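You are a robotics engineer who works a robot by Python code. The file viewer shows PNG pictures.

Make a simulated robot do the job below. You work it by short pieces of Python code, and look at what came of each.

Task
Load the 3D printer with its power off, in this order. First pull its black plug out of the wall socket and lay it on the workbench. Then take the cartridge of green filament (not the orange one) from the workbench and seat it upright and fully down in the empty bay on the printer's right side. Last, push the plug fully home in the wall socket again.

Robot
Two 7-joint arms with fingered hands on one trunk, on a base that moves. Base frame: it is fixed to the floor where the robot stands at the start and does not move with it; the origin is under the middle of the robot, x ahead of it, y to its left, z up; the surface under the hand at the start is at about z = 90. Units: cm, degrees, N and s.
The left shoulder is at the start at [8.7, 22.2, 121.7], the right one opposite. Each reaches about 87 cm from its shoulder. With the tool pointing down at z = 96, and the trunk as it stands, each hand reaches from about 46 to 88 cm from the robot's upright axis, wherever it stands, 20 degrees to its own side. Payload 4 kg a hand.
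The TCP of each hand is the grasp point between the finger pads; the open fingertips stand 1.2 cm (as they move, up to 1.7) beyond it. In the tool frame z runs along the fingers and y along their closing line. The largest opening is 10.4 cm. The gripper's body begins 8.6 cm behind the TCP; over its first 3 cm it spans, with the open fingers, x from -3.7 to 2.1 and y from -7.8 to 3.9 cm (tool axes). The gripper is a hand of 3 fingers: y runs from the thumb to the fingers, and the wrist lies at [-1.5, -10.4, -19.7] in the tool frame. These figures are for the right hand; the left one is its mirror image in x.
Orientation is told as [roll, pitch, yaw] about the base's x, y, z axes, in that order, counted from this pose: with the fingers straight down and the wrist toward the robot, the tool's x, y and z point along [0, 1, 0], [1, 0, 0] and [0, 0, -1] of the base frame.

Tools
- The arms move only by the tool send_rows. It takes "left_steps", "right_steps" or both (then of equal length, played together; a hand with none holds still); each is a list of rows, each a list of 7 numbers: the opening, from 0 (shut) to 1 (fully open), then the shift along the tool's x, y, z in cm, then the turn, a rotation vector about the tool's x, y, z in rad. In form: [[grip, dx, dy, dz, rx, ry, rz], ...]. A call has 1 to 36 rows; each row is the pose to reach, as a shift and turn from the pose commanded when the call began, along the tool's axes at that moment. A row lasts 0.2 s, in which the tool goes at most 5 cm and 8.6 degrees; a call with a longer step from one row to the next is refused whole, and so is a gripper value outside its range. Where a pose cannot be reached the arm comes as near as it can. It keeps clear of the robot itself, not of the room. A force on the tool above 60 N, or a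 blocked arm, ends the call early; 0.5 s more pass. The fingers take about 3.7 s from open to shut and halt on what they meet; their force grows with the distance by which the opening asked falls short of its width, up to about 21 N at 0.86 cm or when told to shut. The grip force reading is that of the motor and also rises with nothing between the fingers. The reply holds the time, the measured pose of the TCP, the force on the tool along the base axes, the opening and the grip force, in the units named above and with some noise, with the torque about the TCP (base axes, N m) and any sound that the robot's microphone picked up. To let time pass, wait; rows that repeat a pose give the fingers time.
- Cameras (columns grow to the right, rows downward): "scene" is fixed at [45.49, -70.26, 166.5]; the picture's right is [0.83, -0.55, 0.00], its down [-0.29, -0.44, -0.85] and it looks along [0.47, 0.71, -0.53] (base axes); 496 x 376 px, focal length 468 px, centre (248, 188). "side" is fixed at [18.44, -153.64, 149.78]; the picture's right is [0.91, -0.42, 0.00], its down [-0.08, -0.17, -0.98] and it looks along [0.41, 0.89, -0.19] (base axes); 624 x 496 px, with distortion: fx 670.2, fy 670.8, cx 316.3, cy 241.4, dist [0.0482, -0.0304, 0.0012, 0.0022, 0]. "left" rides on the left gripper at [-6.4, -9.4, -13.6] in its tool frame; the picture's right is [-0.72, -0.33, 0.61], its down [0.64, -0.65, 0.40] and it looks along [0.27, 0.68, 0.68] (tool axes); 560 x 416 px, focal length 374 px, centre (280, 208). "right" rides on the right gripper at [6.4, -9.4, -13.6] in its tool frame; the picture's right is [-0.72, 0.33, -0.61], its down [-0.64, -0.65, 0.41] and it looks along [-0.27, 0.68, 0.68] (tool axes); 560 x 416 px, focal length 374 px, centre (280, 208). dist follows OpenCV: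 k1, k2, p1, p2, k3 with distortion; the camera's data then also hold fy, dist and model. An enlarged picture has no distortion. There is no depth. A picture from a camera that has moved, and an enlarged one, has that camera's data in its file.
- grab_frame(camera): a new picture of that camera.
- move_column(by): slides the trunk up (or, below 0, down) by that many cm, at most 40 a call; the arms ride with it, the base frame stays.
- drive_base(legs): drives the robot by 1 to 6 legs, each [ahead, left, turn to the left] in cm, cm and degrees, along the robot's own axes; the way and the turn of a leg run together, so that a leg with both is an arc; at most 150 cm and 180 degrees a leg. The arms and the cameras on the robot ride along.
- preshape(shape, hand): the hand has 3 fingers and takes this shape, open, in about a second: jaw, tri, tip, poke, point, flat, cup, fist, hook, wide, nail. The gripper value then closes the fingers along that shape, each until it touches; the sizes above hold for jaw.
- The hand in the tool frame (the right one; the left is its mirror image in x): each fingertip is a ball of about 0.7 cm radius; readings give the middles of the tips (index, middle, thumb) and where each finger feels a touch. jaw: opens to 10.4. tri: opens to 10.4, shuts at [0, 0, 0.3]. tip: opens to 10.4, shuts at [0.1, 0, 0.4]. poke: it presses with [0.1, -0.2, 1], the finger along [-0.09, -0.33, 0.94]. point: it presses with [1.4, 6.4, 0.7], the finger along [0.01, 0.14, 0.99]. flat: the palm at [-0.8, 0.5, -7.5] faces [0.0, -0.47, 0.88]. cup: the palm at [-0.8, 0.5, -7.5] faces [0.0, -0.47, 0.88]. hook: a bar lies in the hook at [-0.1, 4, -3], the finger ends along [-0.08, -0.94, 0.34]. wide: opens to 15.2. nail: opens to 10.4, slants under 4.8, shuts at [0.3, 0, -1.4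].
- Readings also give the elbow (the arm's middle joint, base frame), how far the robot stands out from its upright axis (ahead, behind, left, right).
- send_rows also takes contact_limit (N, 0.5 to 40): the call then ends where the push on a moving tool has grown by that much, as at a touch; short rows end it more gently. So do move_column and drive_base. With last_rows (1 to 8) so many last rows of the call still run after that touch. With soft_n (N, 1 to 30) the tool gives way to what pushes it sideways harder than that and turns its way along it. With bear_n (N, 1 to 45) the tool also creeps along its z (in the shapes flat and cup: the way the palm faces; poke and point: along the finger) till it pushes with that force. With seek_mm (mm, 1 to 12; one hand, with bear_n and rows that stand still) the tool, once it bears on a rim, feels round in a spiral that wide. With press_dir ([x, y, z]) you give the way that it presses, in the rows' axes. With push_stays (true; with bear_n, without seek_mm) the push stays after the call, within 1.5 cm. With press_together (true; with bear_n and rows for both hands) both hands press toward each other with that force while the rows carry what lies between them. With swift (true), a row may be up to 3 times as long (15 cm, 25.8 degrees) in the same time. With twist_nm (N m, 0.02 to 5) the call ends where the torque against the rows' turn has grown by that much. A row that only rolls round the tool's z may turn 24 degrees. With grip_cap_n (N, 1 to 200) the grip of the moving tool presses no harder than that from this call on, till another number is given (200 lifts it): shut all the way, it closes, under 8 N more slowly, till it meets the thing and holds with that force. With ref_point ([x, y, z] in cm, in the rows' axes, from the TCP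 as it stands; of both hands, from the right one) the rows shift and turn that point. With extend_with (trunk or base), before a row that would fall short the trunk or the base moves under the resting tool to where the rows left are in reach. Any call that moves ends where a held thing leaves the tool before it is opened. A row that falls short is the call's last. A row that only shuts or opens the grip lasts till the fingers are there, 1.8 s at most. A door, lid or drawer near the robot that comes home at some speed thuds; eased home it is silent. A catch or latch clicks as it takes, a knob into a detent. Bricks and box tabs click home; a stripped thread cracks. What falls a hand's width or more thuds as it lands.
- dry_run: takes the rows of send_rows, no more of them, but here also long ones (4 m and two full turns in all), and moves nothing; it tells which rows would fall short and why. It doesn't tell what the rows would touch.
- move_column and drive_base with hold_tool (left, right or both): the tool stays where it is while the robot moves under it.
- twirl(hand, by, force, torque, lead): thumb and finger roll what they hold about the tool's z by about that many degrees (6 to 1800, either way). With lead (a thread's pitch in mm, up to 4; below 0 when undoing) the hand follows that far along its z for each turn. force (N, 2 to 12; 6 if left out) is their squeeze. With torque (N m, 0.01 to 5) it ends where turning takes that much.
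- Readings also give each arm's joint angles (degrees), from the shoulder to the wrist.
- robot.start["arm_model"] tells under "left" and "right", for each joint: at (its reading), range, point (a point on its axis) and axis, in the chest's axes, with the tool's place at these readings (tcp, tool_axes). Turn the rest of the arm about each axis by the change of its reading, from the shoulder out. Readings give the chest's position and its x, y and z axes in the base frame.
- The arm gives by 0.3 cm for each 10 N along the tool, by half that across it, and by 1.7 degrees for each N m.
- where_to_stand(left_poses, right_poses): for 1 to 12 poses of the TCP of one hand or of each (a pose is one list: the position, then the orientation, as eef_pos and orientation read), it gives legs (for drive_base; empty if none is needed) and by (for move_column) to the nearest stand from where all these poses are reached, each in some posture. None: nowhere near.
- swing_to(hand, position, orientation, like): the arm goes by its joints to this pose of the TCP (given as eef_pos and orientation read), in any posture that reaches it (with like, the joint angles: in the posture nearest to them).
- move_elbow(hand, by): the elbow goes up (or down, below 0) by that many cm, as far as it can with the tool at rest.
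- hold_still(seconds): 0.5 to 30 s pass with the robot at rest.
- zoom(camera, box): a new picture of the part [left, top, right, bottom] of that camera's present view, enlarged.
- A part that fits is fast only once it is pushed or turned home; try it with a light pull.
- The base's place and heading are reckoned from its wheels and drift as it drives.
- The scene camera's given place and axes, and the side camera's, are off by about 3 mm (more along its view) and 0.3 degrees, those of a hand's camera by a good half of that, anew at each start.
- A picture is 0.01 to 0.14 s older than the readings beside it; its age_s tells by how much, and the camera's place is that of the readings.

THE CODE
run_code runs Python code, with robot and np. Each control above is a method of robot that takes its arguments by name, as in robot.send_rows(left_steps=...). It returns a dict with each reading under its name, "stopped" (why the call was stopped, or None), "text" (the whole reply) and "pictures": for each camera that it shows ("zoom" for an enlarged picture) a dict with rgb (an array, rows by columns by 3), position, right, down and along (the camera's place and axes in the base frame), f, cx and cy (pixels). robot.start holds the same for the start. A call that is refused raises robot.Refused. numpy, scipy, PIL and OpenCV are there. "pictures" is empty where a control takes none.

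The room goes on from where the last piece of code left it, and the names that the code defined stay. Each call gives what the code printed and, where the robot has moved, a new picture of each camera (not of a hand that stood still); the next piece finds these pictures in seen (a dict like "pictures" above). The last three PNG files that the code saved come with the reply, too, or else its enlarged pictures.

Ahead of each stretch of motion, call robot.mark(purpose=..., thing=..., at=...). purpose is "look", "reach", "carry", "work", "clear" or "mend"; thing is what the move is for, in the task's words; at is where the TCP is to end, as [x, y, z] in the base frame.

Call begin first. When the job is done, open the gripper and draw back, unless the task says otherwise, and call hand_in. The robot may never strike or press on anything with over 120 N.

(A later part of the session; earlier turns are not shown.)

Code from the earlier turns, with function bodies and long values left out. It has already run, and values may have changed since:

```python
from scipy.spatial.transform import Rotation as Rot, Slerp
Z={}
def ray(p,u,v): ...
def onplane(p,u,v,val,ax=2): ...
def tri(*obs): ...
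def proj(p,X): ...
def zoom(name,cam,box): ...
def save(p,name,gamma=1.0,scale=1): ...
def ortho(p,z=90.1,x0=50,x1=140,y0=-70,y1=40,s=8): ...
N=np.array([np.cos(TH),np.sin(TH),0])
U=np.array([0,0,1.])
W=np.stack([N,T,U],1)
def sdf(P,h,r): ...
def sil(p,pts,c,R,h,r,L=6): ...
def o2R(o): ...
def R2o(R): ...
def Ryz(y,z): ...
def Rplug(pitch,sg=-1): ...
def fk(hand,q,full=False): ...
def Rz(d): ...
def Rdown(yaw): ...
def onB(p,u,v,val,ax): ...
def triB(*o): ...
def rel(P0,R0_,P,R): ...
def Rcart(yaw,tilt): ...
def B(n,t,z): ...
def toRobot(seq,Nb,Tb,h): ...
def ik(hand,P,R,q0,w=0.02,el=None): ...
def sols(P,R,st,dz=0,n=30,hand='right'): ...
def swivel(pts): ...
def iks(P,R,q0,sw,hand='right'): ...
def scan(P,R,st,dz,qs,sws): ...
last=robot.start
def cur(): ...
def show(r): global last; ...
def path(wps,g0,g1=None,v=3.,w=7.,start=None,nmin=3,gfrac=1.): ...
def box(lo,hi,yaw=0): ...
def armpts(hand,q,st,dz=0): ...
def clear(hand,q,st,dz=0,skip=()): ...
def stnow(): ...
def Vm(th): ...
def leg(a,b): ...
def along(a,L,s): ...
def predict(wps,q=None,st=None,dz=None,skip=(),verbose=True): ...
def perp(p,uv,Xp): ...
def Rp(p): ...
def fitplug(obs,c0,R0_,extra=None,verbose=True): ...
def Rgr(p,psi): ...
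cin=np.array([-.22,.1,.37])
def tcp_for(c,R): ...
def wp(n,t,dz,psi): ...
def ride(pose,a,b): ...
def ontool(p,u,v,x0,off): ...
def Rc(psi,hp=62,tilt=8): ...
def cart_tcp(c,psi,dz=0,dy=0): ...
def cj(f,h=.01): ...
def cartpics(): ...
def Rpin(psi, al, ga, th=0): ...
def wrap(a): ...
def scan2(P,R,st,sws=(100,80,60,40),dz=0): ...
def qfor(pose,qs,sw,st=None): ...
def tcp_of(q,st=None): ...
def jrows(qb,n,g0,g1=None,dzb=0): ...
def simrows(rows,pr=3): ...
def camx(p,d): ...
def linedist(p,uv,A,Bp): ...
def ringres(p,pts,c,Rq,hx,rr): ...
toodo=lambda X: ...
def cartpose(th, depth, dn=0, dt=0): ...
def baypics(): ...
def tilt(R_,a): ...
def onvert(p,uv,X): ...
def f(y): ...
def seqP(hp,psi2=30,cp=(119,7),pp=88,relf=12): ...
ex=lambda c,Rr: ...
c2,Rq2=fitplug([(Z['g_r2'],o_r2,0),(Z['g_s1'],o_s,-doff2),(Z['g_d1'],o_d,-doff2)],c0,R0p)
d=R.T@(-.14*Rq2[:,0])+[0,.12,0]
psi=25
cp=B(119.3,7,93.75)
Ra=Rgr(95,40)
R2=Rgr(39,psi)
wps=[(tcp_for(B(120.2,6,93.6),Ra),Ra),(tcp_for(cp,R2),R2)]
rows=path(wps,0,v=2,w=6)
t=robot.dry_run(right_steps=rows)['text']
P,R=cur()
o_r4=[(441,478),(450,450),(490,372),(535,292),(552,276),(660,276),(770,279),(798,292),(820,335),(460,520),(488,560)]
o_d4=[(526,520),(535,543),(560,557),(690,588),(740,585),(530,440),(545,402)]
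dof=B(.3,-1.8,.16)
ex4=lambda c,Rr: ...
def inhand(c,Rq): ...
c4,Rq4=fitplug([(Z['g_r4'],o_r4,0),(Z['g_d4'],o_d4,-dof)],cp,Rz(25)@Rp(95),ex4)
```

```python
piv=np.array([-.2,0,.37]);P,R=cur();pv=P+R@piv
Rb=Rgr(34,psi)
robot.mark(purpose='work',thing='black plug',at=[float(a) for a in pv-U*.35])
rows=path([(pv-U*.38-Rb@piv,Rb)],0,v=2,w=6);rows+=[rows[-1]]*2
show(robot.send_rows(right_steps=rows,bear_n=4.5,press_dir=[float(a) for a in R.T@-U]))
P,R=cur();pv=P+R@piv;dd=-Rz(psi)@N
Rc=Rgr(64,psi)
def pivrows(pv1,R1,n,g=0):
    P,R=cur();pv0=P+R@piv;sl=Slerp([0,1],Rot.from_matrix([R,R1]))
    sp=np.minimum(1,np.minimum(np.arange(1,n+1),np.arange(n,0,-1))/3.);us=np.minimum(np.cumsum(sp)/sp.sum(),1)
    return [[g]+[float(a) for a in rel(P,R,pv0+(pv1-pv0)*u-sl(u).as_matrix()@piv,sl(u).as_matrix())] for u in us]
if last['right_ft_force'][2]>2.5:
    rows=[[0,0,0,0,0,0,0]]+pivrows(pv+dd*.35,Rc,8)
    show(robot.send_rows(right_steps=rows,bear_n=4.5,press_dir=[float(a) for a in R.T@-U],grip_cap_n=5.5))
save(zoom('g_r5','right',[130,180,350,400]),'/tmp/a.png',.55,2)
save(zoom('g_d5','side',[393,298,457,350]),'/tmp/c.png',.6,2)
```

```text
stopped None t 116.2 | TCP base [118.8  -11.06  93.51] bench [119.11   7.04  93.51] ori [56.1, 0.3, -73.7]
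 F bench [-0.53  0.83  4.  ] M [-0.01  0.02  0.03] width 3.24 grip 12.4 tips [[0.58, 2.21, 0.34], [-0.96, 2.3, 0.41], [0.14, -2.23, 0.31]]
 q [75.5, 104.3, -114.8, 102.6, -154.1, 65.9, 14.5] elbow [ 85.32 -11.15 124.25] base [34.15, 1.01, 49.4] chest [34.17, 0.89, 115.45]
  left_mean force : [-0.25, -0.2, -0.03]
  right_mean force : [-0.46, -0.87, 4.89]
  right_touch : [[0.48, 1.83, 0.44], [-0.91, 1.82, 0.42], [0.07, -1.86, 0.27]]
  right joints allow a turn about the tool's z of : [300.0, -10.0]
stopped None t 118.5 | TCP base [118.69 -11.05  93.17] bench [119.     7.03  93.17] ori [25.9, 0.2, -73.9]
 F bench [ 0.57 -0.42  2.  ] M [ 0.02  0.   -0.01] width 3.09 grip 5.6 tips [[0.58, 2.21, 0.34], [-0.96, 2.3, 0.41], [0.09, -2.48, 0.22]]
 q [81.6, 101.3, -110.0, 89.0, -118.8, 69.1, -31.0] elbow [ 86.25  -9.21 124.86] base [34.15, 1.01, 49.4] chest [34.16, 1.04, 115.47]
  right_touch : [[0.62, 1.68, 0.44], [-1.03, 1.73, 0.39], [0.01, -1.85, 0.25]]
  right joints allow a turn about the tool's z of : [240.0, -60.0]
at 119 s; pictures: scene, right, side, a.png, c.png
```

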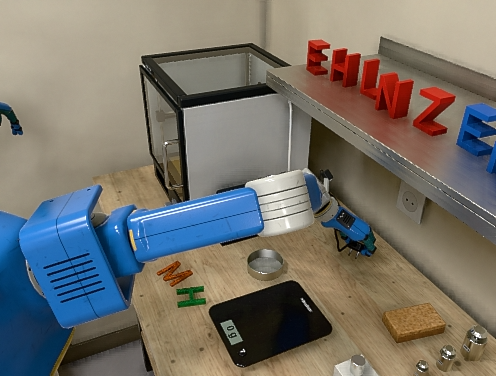

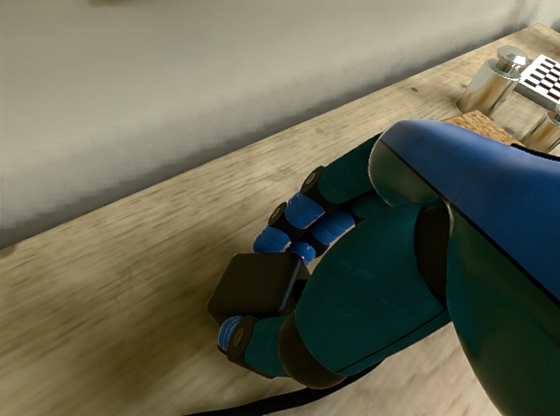

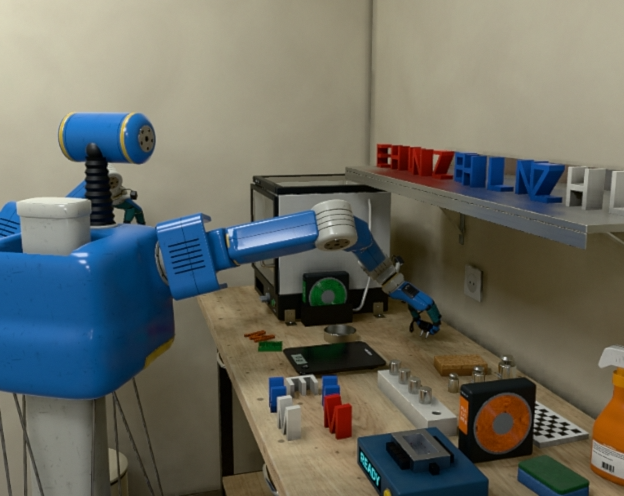

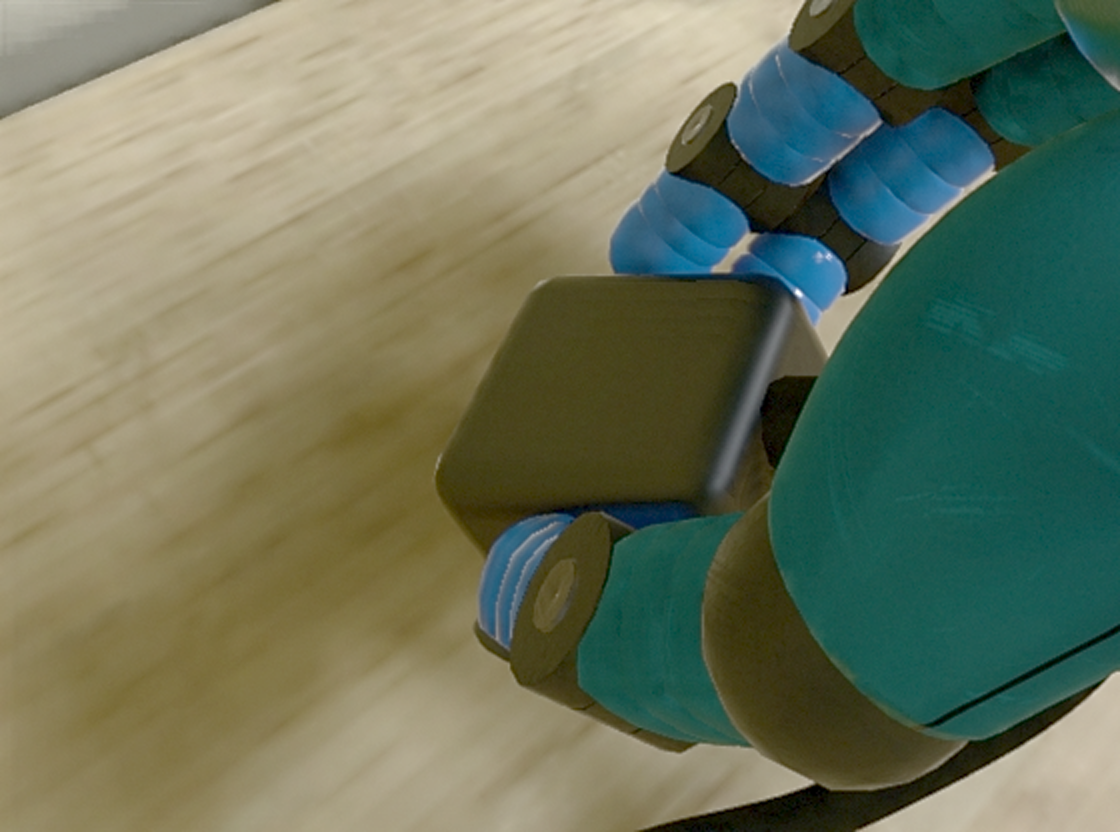

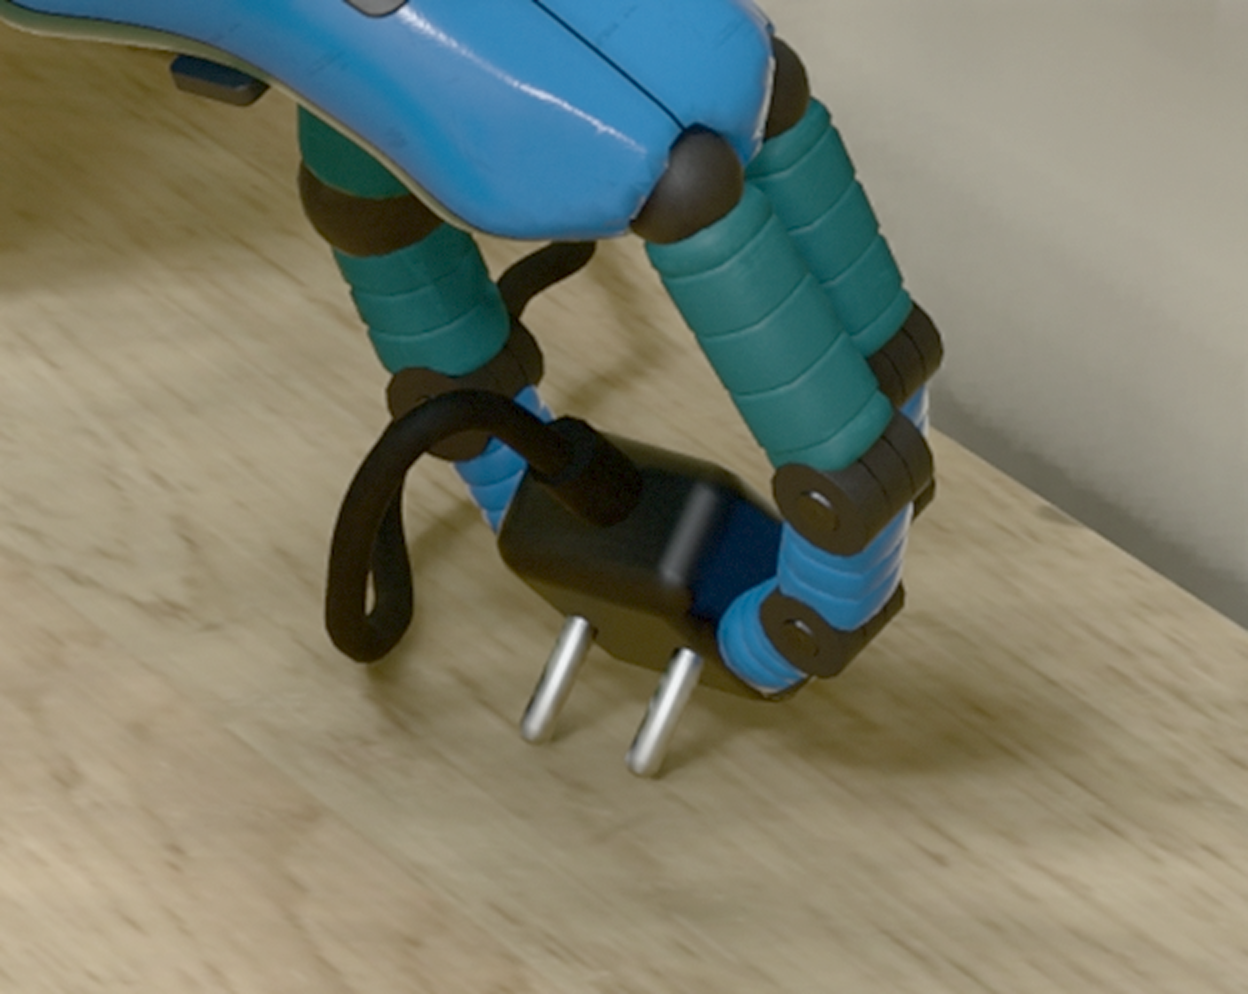

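```python
q0=np.array(last['right_joint angles'])
for (n_,t_) in [(119,7),(116,6),(113,6),(110,7)]:
    for ps in (15,30,45):
        c=B(n_,t_,92.3);q=predict([(tcp_for(c,Rgr(75,ps)),Rgr(75,ps))],q0,verbose=False);best=None
        for hp in range(85,156,5):
            Rr=Rgr(hp,ps);Pp=tcp_for(c,Rr);q2=predict([(Pp,Rr)],q,verbose=False)
            (p,r),=toRobot([(Pp,Rr)],*stnow());p=p-np.array(robot.start['chest position'])-[0,0,-5.9]
            e=np.linalg.norm(fk('right',q2)[0]-p);cl=clear('right',q2,stnow(),-5.4,skip=('bench',))[0]
            if e>.1 or q2[3]<28 or cl[0]<.5: break
            q=q2;best=(hp,q.round(),cl)
        print((n_,t_),ps,best,'| stop',round(e,2),q2[3].round(),cl)
save(zoom('cs','scene',[290,170,400,270]),'/tmp/b.png',.6,2)
save(zoom('cd','side',[370,275,470,355]),'/tmp/c.png',.6,2)
```

```text
(119, 7) 15 (100, array([  75.,   73., -106.,   32.,  -88.,   94.,  -78.]), (1.6, 'wall', 'cam')) | stop 0.42 11.0 (1.1, 'wall', 'cam')
(119, 7) 30 (105, array([  77.,   76., -108.,   41.,  -91.,   89.,  -88.]), (4.3, 'wall', 'cam')) | stop 0.02 26.0 (3.3, 'wall', 'cam')
(119, 7) 45 (115, array([  78.,   74., -111.,   40.,  -94.,   88., -104.]), (2.7, 'printer', 'cam')) | stop 0.02 27.0 (2.2, 'printer', 'fore')
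(116, 6) 15 (110, array([  74.,   71., -107.,   28.,  -85.,  101.,  -86.]), (2.5, 'wall', 'cam')) | stop 0.61 11.0 (2.3, 'wall', 'cam')
(116, 6) 30 (115, array([  77.,   74., -109.,   40.,  -90.,   97.,  -94.]), (4.2, 'printer', 'fore')) | stop 0.02 24.0 (3.5, 'printer', 'fore')
(116, 6) 45 (130, array([  75.,   66., -112.,   31.,  -95.,   98., -115.]), (1.1, 'printer', 'fore')) | stop 0.25 11.0 (0.2, 'printer', 'fore')
(113, 6) 15 (115, array([  76.,   75., -108.,   39.,  -84.,  104.,  -82.]), (4.5, 'wall', 'cam')) | stop 0.02 22.0 (3.6, 'wall', 'cam')
(113, 6) 30 (125, array([  76.,   71., -110.,   37.,  -89.,  104.,  -99.]), (2.6, 'printer', 'fore')) | stop 0.02 20.0 (1.9, 'printer', 'fore')
(113, 6) 45 (125, array([  80.,   79., -111.,   57.,  -97.,   97.,  -99.]), (0.6, 'tube', 'fore')) | stop 0.02 50.0 (0.2, 'tube', 'fore')
(110, 7) 15 (125, array([  74.,   70., -109.,   34.,  -82.,  112.,  -89.]), (3.1, 'printer', 'fore')) | stop 0.19 12.0 (2.8, 'printer', 'fore')
(110, 7) 30 (130, array([  77.,   72., -111.,   44.,  -88.,  108.,  -96.]), (0.7, 'tube', 'fore')) | stop 0.02 33.0 (0.2, 'printer', 'fore')
(110, 7) 45 (110, array([  84.,   93., -109.,   82., -102.,   92.,  -79.]), (0.6, 'tube', 'cam')) | stop 0.02 78.0 (0.0, 'tube', 'cam')
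at 119 s; pictures: b.png, c.png
```

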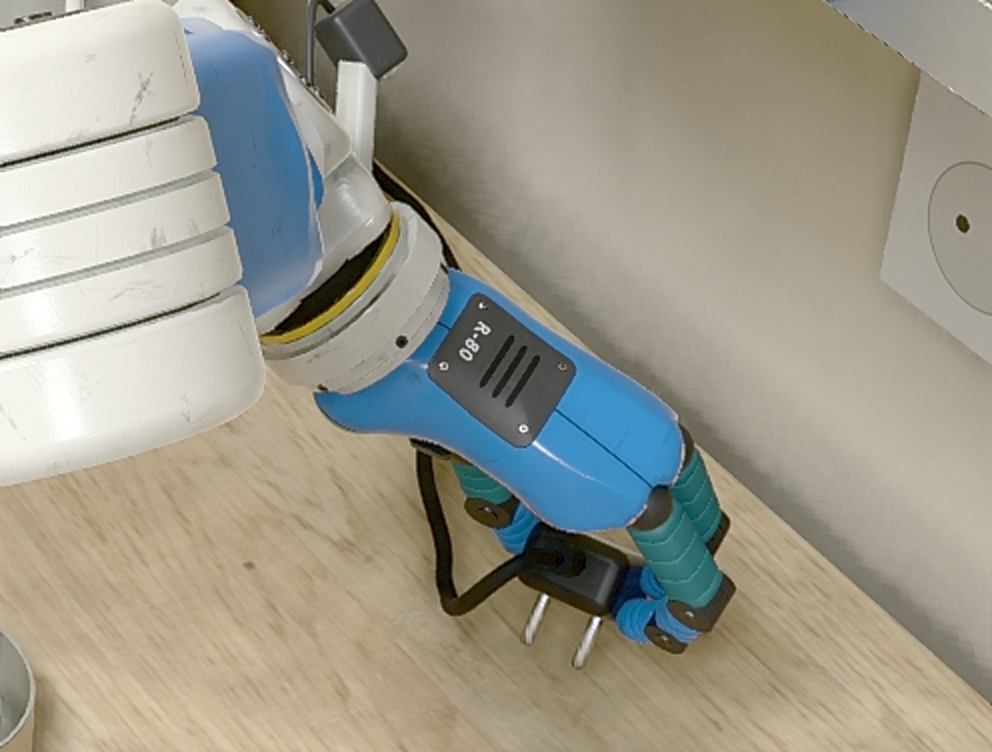

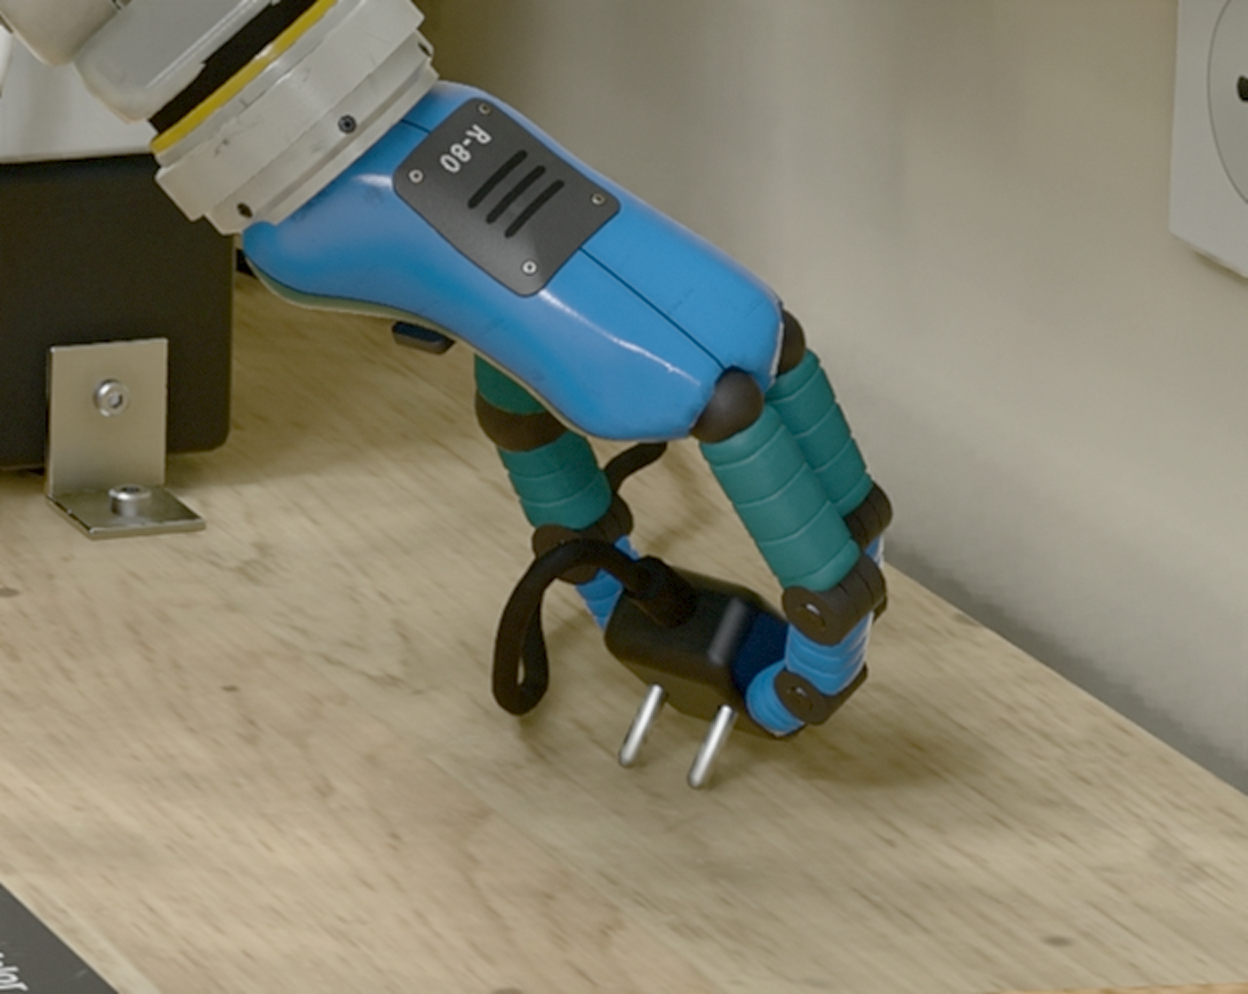

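```python
st=stnow()
for dz in (-5.4,-12,-18):
    for hp in (-8,):
        for n_ in (124,):
            Rr=Rplug(hp);print('dz',dz,'hp',hp,'N',n_);scan(tcp_for(B(n_,3.3,105.2),Rr),Rr,st,dz-.5,[85,95,-120,90,-150,85,30],(50,40,30,20))
c=B(114.5,5.3,92.3)
for ps in (35,42):
    print('psi',ps)
    wp=[(tcp_for(B(118.5,6.8,92.3),Rgr(80,27)),Rgr(80,27)),(tcp_for(c,Rgr(130,ps)),Rgr(130,ps)),(tcp_for(B(119,5,99),Rgr(70,20)),Rgr(70,20))]+[(tcp_for(B(n_,3.3,105.2),Rplug(h)),Rplug(h)) for n_,h in ((123.5,0),(124.3,-7),(128,-7))]
    predict(wp,skip=('bench',))
```

```text
dz -5.4 hp -8 N 124
   sw 50 [  68.5    93.15 -107.04   86.54 -164.04   97.22   44.14] [ 88.09  -5.72 120.84] 0.0
   sw 40 [  87.34   89.43 -132.88   85.87 -156.53   94.73   50.99] [ 88.22  -2.98 123.32] 0.0
   sw 30 [  97.82   83.92 -150.22   85.28 -149.04   91.5    57.17] [ 88.14  -0.03 125.22] 0.0
   sw 20 [ 103.19   77.65 -162.47   84.93 -141.78   87.6    62.77] [ 87.86   3.1  126.59] 0.0
dz -12 hp -8 N 124
   sw 50 [  96.55   97.04 -131.23   90.18 -161.34   95.85   40.16] [ 86.84  -6.52 118.86] 0.0
   sw 40 [ 112.01   91.13 -153.68   89.32 -154.     93.     46.94] [ 86.7   -3.82 121.43] 0.0
   sw 30 [ 118.07   84.46 -166.61   88.92 -146.79   89.47   53.08] [ 86.41  -0.86 123.44] 0.0
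   sw 20 [ 120.19   77.53 -175.68   88.77 -139.9    85.28   58.7 ] [ 85.96   2.33 124.9 ] 0.0
dz -18 hp -8 N 124
   sw 50 [ 126.05   96.81 -157.04   90.87 -158.43   93.76   35.97] [ 85.36  -7.02 116.62] 0.0
   sw 40 [ 132.63   89.91 -170.55   90.42 -151.19   90.67   42.45] [ 84.97  -4.46 119.17] 0.0
   sw 30 [ 134.16   82.84 -179.04   90.31 -144.27   86.87   48.44] [ 84.46  -1.55 121.22] 0.0
   sw 20 [ 133.62   75.76 -185.62   90.35 -137.73   82.41   53.98] [ 83.84   1.64 122.73] 0.0
psi 35
[118.59   6.96  92.7 ] [  82.   96. -109.   77. -106.   76.  -53.] err 0.0 sw 57 (6.3, 'shelf', 'elbow')
[114.78   5.61  92.44] [  71.   62. -111.   19.  -91.  103. -115.] err 0.02 sw 44 (2.3, 'printer', 'fore')
[119.04   5.12  99.42] [  88.  104. -106.   84. -112.   81.  -44.] err 0.01 sw 65 (3.2, 'printer', 'fore')
[123.13   3.4  105.42] [  76.   96. -112.   91. -159.   94.   38.] err 0.0 sw 52 (4.4, 'cart', 'fore')
[123.91   3.4  105.37] [  73.   93. -113.   86. -162.   96.   44.] err 0.0 sw 48 (3.2, 'dish', 'fore')
[127.61   3.4  105.37] [  72.   89. -112.   75. -161.   89.   43.] err 0.0 sw 46 (1.0, 'wall', 'thumb')
psi 42
[118.59   6.96  92.7 ] [  82.   96. -109.   77. -106.   76.  -53.] err 0.0 sw 57 (6.3, 'shelf', 'elbow')
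[114.74   5.65  92.44] [  76.   70. -113.   38.  -94.  100. -109.] err 0.0 sw 47 (1.9, 'printer', 'fore')
[119.04   5.12  99.42] [  89.  104. -107.   84. -112.   81.  -44.] err 0.0 sw 65 (2.7, 'tube', 'fore')
[123.13   3.4  105.42] [  77.   96. -113.   91. -159.   94.   38.] err 0.0 sw 51 (4.4, 'cart', 'fore')
[123.91   3.4  105.37] [  74.   93. -114.   86. -162.   96.   45.] err 0.0 sw 48 (3.2, 'dish', 'fore')
[127.61   3.4  105.37] [  72.   89. -113.   75. -161.   89.   43.] err 0.0 sw 46 (1.0, 'wall', 'thumb')
at 119 s; pictures: none, as the robot has not moved
```

```python
P,R=cur()
o_r5=[(435,478),(440,456),(485,372),(530,293),(550,277),(660,276),(765,275),(790,287),(818,335),(440,498),(465,530),(484,553)]
o_d5=[(498,545),(505,563),(560,612),(615,658),(700,683),(770,699),(505,512),(525,470),(640,442),(715,462),(760,495)]
ex5=lambda c,Rr:np.r_[perp(Z['g_d5'],(536,728),c-dof+Rr@[2.9,.95,0]),perp(Z['g_d5'],(643,760),c-dof+Rr@[2.9,-.95,0])]
c5,Rq5=fitplug([(Z['g_r5'],o_r5,0),(Z['g_d5'],o_d5,-dof)],P+R@cin,Rz(25)@Rp(125),ex5);inhand(c5,Rq5)
print([((c5+Rq5@[2.9,s*.95,0])@W).round(2) for s in (1,-1)])
print([(Rq5.T@(P+R@np.array(t)-c5)).round(2) for t in last['right_touch']])
```

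```text
plug [118.69   7.19  92.45] yaw,roll,pitch [ 26.49   0.01 126.26] res 0.10003084475737245 0.034413429807225074
in tool: c [-0.5  -0.28  0.55] pins [-0.88  0.02  0.47] y [-0.03 -1.   -0.01] rel -62.2
[array([116.73,   7.28,  90.12]), array([117.58,   5.58,  90.12])]
[array([-1.01, -1.99,  0.38]), array([ 0.43, -1.99, -0.43]), array([-0.63,  1.56,  0.  ])]
at 119 s; pictures: none, as the robot has not moved
```

```python
robot.mark(purpose='mend',thing='black plug',at=[float(a) for a in B(114.7,5.6,92.2)])
ct=R.T@(c5-P);piv=ct.copy()
show(robot.send_rows(right_steps=pivrows(B(118.5,7.1,91.88),Rgr(83,28),6)))
P,R=cur();print((P+R@ct)@W)
show(robot.send_rows(right_steps=[[0,0,0,0,0,0,0]]*3,bear_n=4,press_dir=[float(a) for a in R.T@-U],grip_cap_n=3.5))
P,R=cur();piv=np.array([-.1,0,.35]);pv=P+R@piv
if last['right_ft_force'][2]>2:
    show(robot.send_rows(right_steps=pivrows(pv+B(-1.4,-.6,-.05),Rgr(98,31),8),bear_n=4,press_dir=[float(a) for a in R.T@-U]))
save(zoom('g_r6','right',[130,180,350,400]),'/tmp/a.png',.55,2)
save(zoom('g_d6','side',[393,298,457,350]),'/tmp/c.png',.6,2)
```

```text
stopped None t 120.0 | TCP base [118.55 -11.    92.68] bench [118.85   7.06  92.68] ori [7.4, -0.2, -70.8]
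 F bench [ 2.26 -0.87  7.2 ] M [-0.   -0.05 -0.03] width 3.1 grip 5.6 tips [[0.58, 2.21, 0.34], [-0.96, 2.3, 0.41], [0.14, -2.35, 0.34]]
 q [81.5, 93.5, -108.6, 73.3, -103.7, 76.1, -56.6] elbow [ 87.55  -5.33 124.02] base [34.15, 1.01, 49.4] chest [34.2, 0.89, 115.43]
  right_touch : [[0.67, 1.82, 0.4], [-0.96, 1.69, 0.36], [0.08, -1.88, 0.3]]
  right joints allow a turn about the tool's z of : [50.0, -80.0]
[118.35   7.1   92.07]
stopped None t 120.7 | TCP base [118.56 -11.    92.66] bench [118.86   7.06  92.66] ori [7.0, -0.5, -70.8]
 F bench [ 1.56 -0.27  3.8 ] M [-0.01 -0.   -0.01] width 3.2 grip 3.8 tips [[0.41, 2.23, 0.38], [-0.96, 2.3, 0.41], [0.14, -2.35, 0.34]]
 q [81.5, 93.2, -108.6, 72.9, -103.5, 76.6, -57.0] elbow [ 87.72  -5.   124.06] base [34.15, 1.01, 49.4] chest [34.25, 0.85, 115.42]
  left_mean force : [0.23, -0.31, -0.14]
  right_mean force : [1.37, -0.38, 5.18]
  right_touch : [[0.55, 1.74, 0.37], [-1.08, 1.75, 0.35], [0.13, -1.94, 0.34]]
  right joints allow a turn about the tool's z of : [50.0, -80.0]
stopped None t 122.7 | TCP base [117.05 -11.38  92.43] bench [117.42   6.46  92.43] ori [-7.8, 0.3, -67.4]
 F bench [1.44 0.52 2.3 ] M [ 0.01 -0.01 -0.01] width 3.33 grip 3.3 tips [[0.6, 2.33, 0.41], [-0.96, 2.3, 0.41], [-0.02, -2.52, 0.25]]
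 q [80.5, 87.4, -108.2, 62.2, -96.4, 84.4, -74.3] elbow [ 88.43  -2.06 122.8 ] base [34.15, 1.01, 49.4] chest [34.29, 0.96, 115.47]
  right_touch : [[0.67, 1.66, 0.43], [-0.93, 1.65, 0.39], [-0.01, -1.93, 0.38]]
  right joints allow a turn about the tool's z of : [30.0, -80.0]
at 123 s; pictures: scene, right, side, a.png, c.png
```

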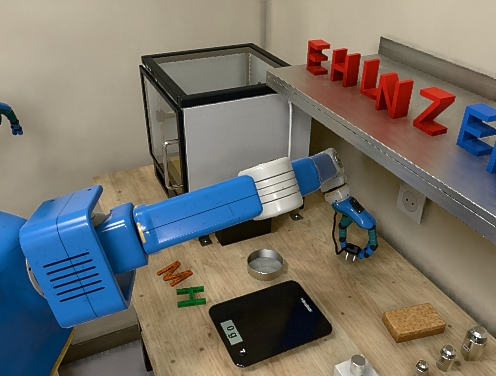

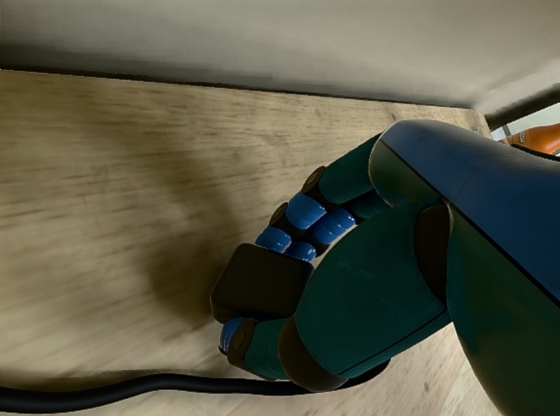

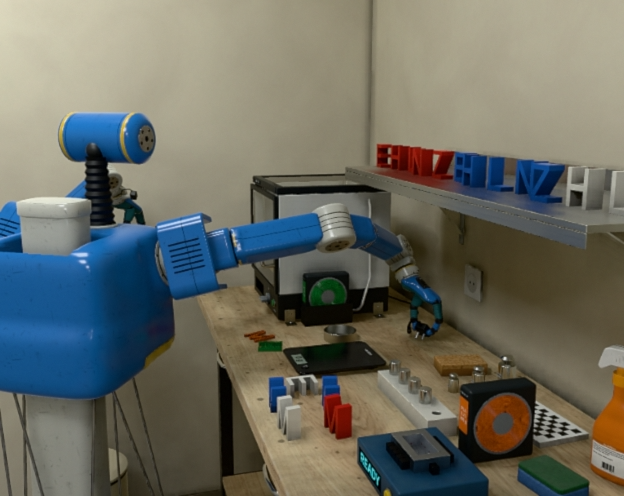

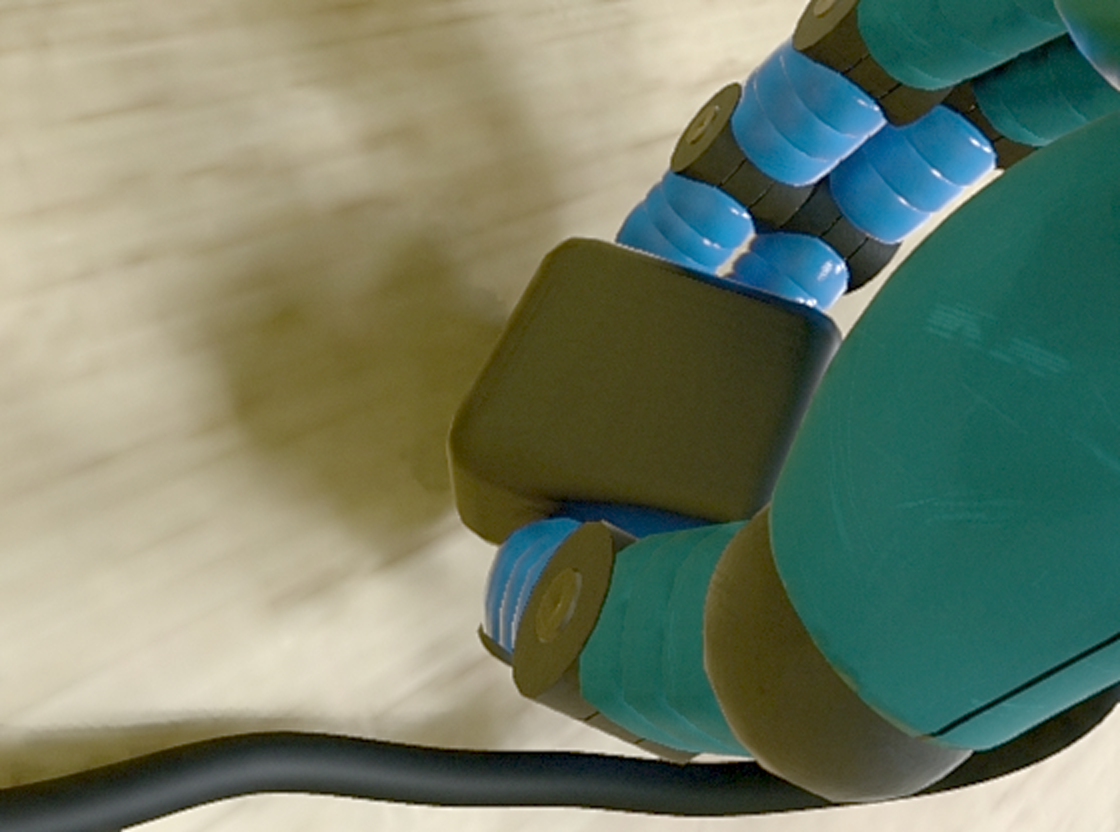

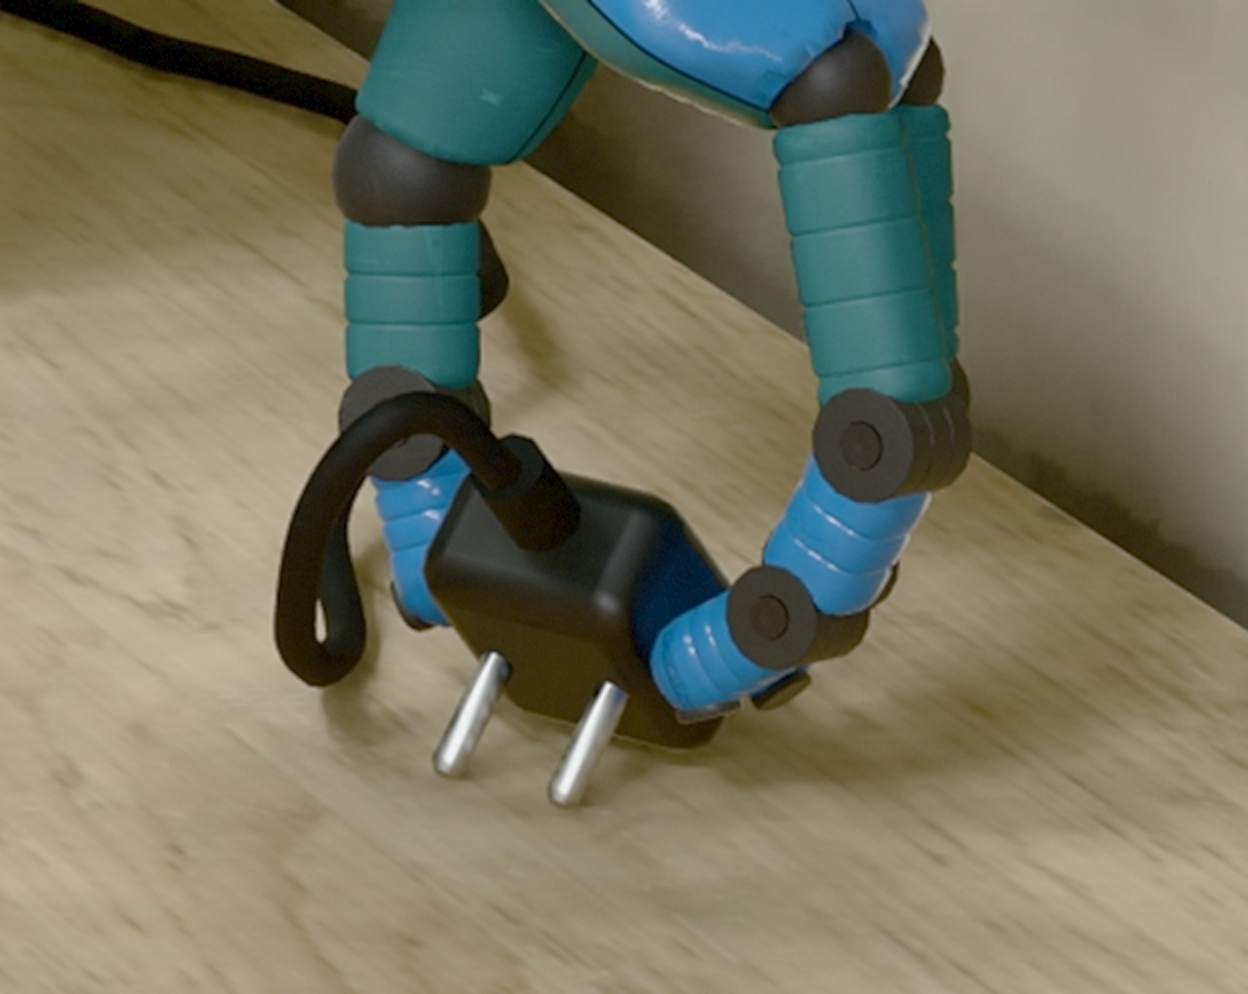

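```python
P,R=cur()
o_r6=[(447,445),(452,422),(495,345),(545,258),(570,238),(610,243),(700,271),(810,306),(838,325),(453,490),(465,525),(495,544)]
o_d6=[(423,570),(432,592),(470,650),(520,710),(570,722),(680,749),(712,740),(432,545),(465,480),(590,480),(655,497),(685,520),(722,580)]
ex6=lambda c,Rr:np.r_[perp(Z['g_d6'],(449,760),c-dof+Rr@[2.9,.95,0]),perp(Z['g_d6'],(565,790),c-dof+Rr@[2.9,-.95,0])]
c6,Rq6=fitplug([(Z['g_r6'],o_r6,0),(Z['g_d6'],o_d6,-dof)],P+R@cin,Rz(31)@Rp(138),ex6);inhand(c6,Rq6)
print([((c6+Rq6@[2.9,s*.95,0])@W).round(2) for s in (1,-1)])
print([(Rq6.T@(P+R@np.array(t)-c6)).round(2) for t in last['right_fingertips']])
pv=P+R@piv;print(pv@W)
for tgt,ps,hp in (((114.3,5.3),38,130),((113.5,5.2),40,134),((113,5.2),40,136)):
    Rr=Rgr(hp,ps);Pp=B(*tgt,pv[2]-.1)-Rr@piv;q=predict([(Pp,Rr)],skip=('bench',));print(clear('right',q,stnow(),-5.4,skip=('bench',)))
    print(robot.dry_run(right_steps=pivrows(B(*tgt,pv[2]-.1),Rr,16))['text'])
```

```text
plug [117.13   6.59  92.17] yaw,roll,pitch [ 33.75   0.99 134.93] res 0.11449159567588768 0.048864722381353844
in tool: c [-0.14 -0.26  0.28] pins [-0.6   0.02  0.8 ] y [-0.04 -1.   -0.01] rel -37.1
[array([114.88,   6.27,  90.13]), array([115.94,   4.69,  90.1 ])]
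[array([-0.29, -2.62,  0.57]), array([ 0.65, -2.52, -0.67]), array([-0.15,  2.25,  0.17])]
[117.3    6.38  92.1 ]
[114.54   5.49  92.2 ] [  74.   68. -111.   32.  -92.  102. -110.] err 0.0 sw 46 (2.2, 'printer', 'fore')
[(2.2, 'printer', 'fore'), (2.5, 'tube', 'fore'), (5.1, 'cart', 'fore')]
every row is in reach
right fingertips at the last pose, as now bent (base frame): [[115.4, -13.8, 91.4], [114.4, -14.4, 92.5], [112.7, -9.8, 91.9]]
[113.74   5.4   92.18] [  74.   67. -112.   33.  -93.  103. -112.] err 0.0 sw 45 (1.5, 'printer', 'fore')
[(1.5, 'printer', 'fore'), (1.7, 'tube', 'fore'), (4.2, 'cart', 'fore')]
every row is in reach
right fingertips at the last pose, as now bent (base frame): [[114.6, -13.7, 91.4], [113.7, -14.3, 92.5], [111.8, -9.8, 91.9]]
[113.25   5.41  92.17] [  74.   66. -113.   32.  -93.  104. -114.] err 0.0 sw 45 (1.1, 'printer', 'fore')
[(1.1, 'printer', 'fore'), (1.3, 'tube', 'fore'), (3.7, 'cart', 'fore')]
every row is in reach
right fingertips at the last pose, as now bent (base frame): [[114.1, -13.7, 91.4], [113.2, -14.2, 92.5], [111.4, -9.7, 91.9]]
at 123 s; pictures: scene, side
```

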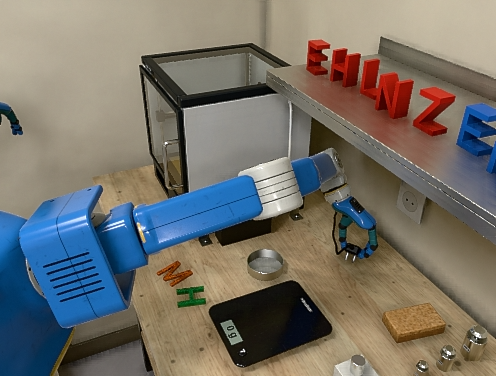

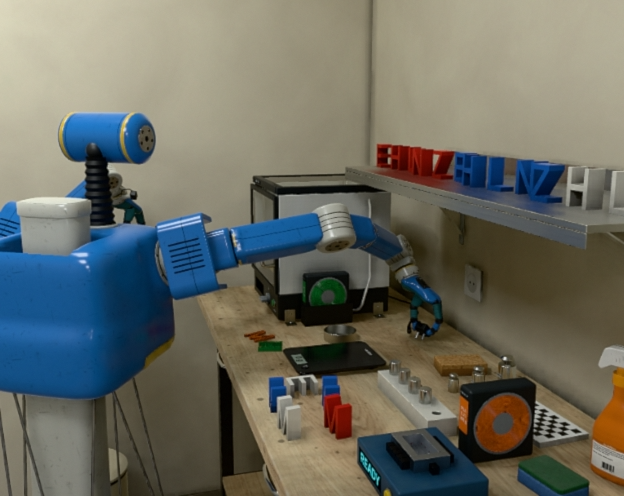

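```python
Rr=Rgr(133,39)
show(robot.send_rows(right_steps=pivrows(B(113.8,4.9,pv[2]),Rr,16),bear_n=2.5,press_dir=[float(a) for a in R.T@-U],grip_cap_n=3.2))
save(zoom('g_r7','right',[130,180,350,400]),'/tmp/a.png',.55,2)
save(zoom('g_s7','scene',[312,222,384,277]),'/tmp/b.png',.6,2)
save(zoom('g_d7','side',[385,303,449,355]),'/tmp/c.png',.6,2)
```

```text
stopped None t 126.4 | TCP base [113.61 -12.14  92.2 ] bench [114.14   5.18  92.2 ] ori [-43.4, -0.2, -59.8]
 F bench [1.19 0.18 2.1 ] M [ 0.01 -0.03 -0.02] width 3.2 grip 3.3 tips [[0.6, 2.33, 0.41], [-1.14, 2.32, 0.38], [-0.02, -2.52, 0.25]]
 q [72.5, 64.7, -111.5, 26.8, -92.9, 102.8, -114.4] elbow [ 88.41   8.56 115.47] base [34.15, 1.01, 49.4] chest [34.31, 0.98, 115.47]
  right_touch : [[0.65, 1.72, 0.39], [-1.05, 1.68, 0.37], [0.01, -1.97, 0.27]]
  right joints allow a turn about the tool's z of : [0.0, -70.0]
at 126 s; pictures: scene, right, side, a.png, b.png, c.png
```

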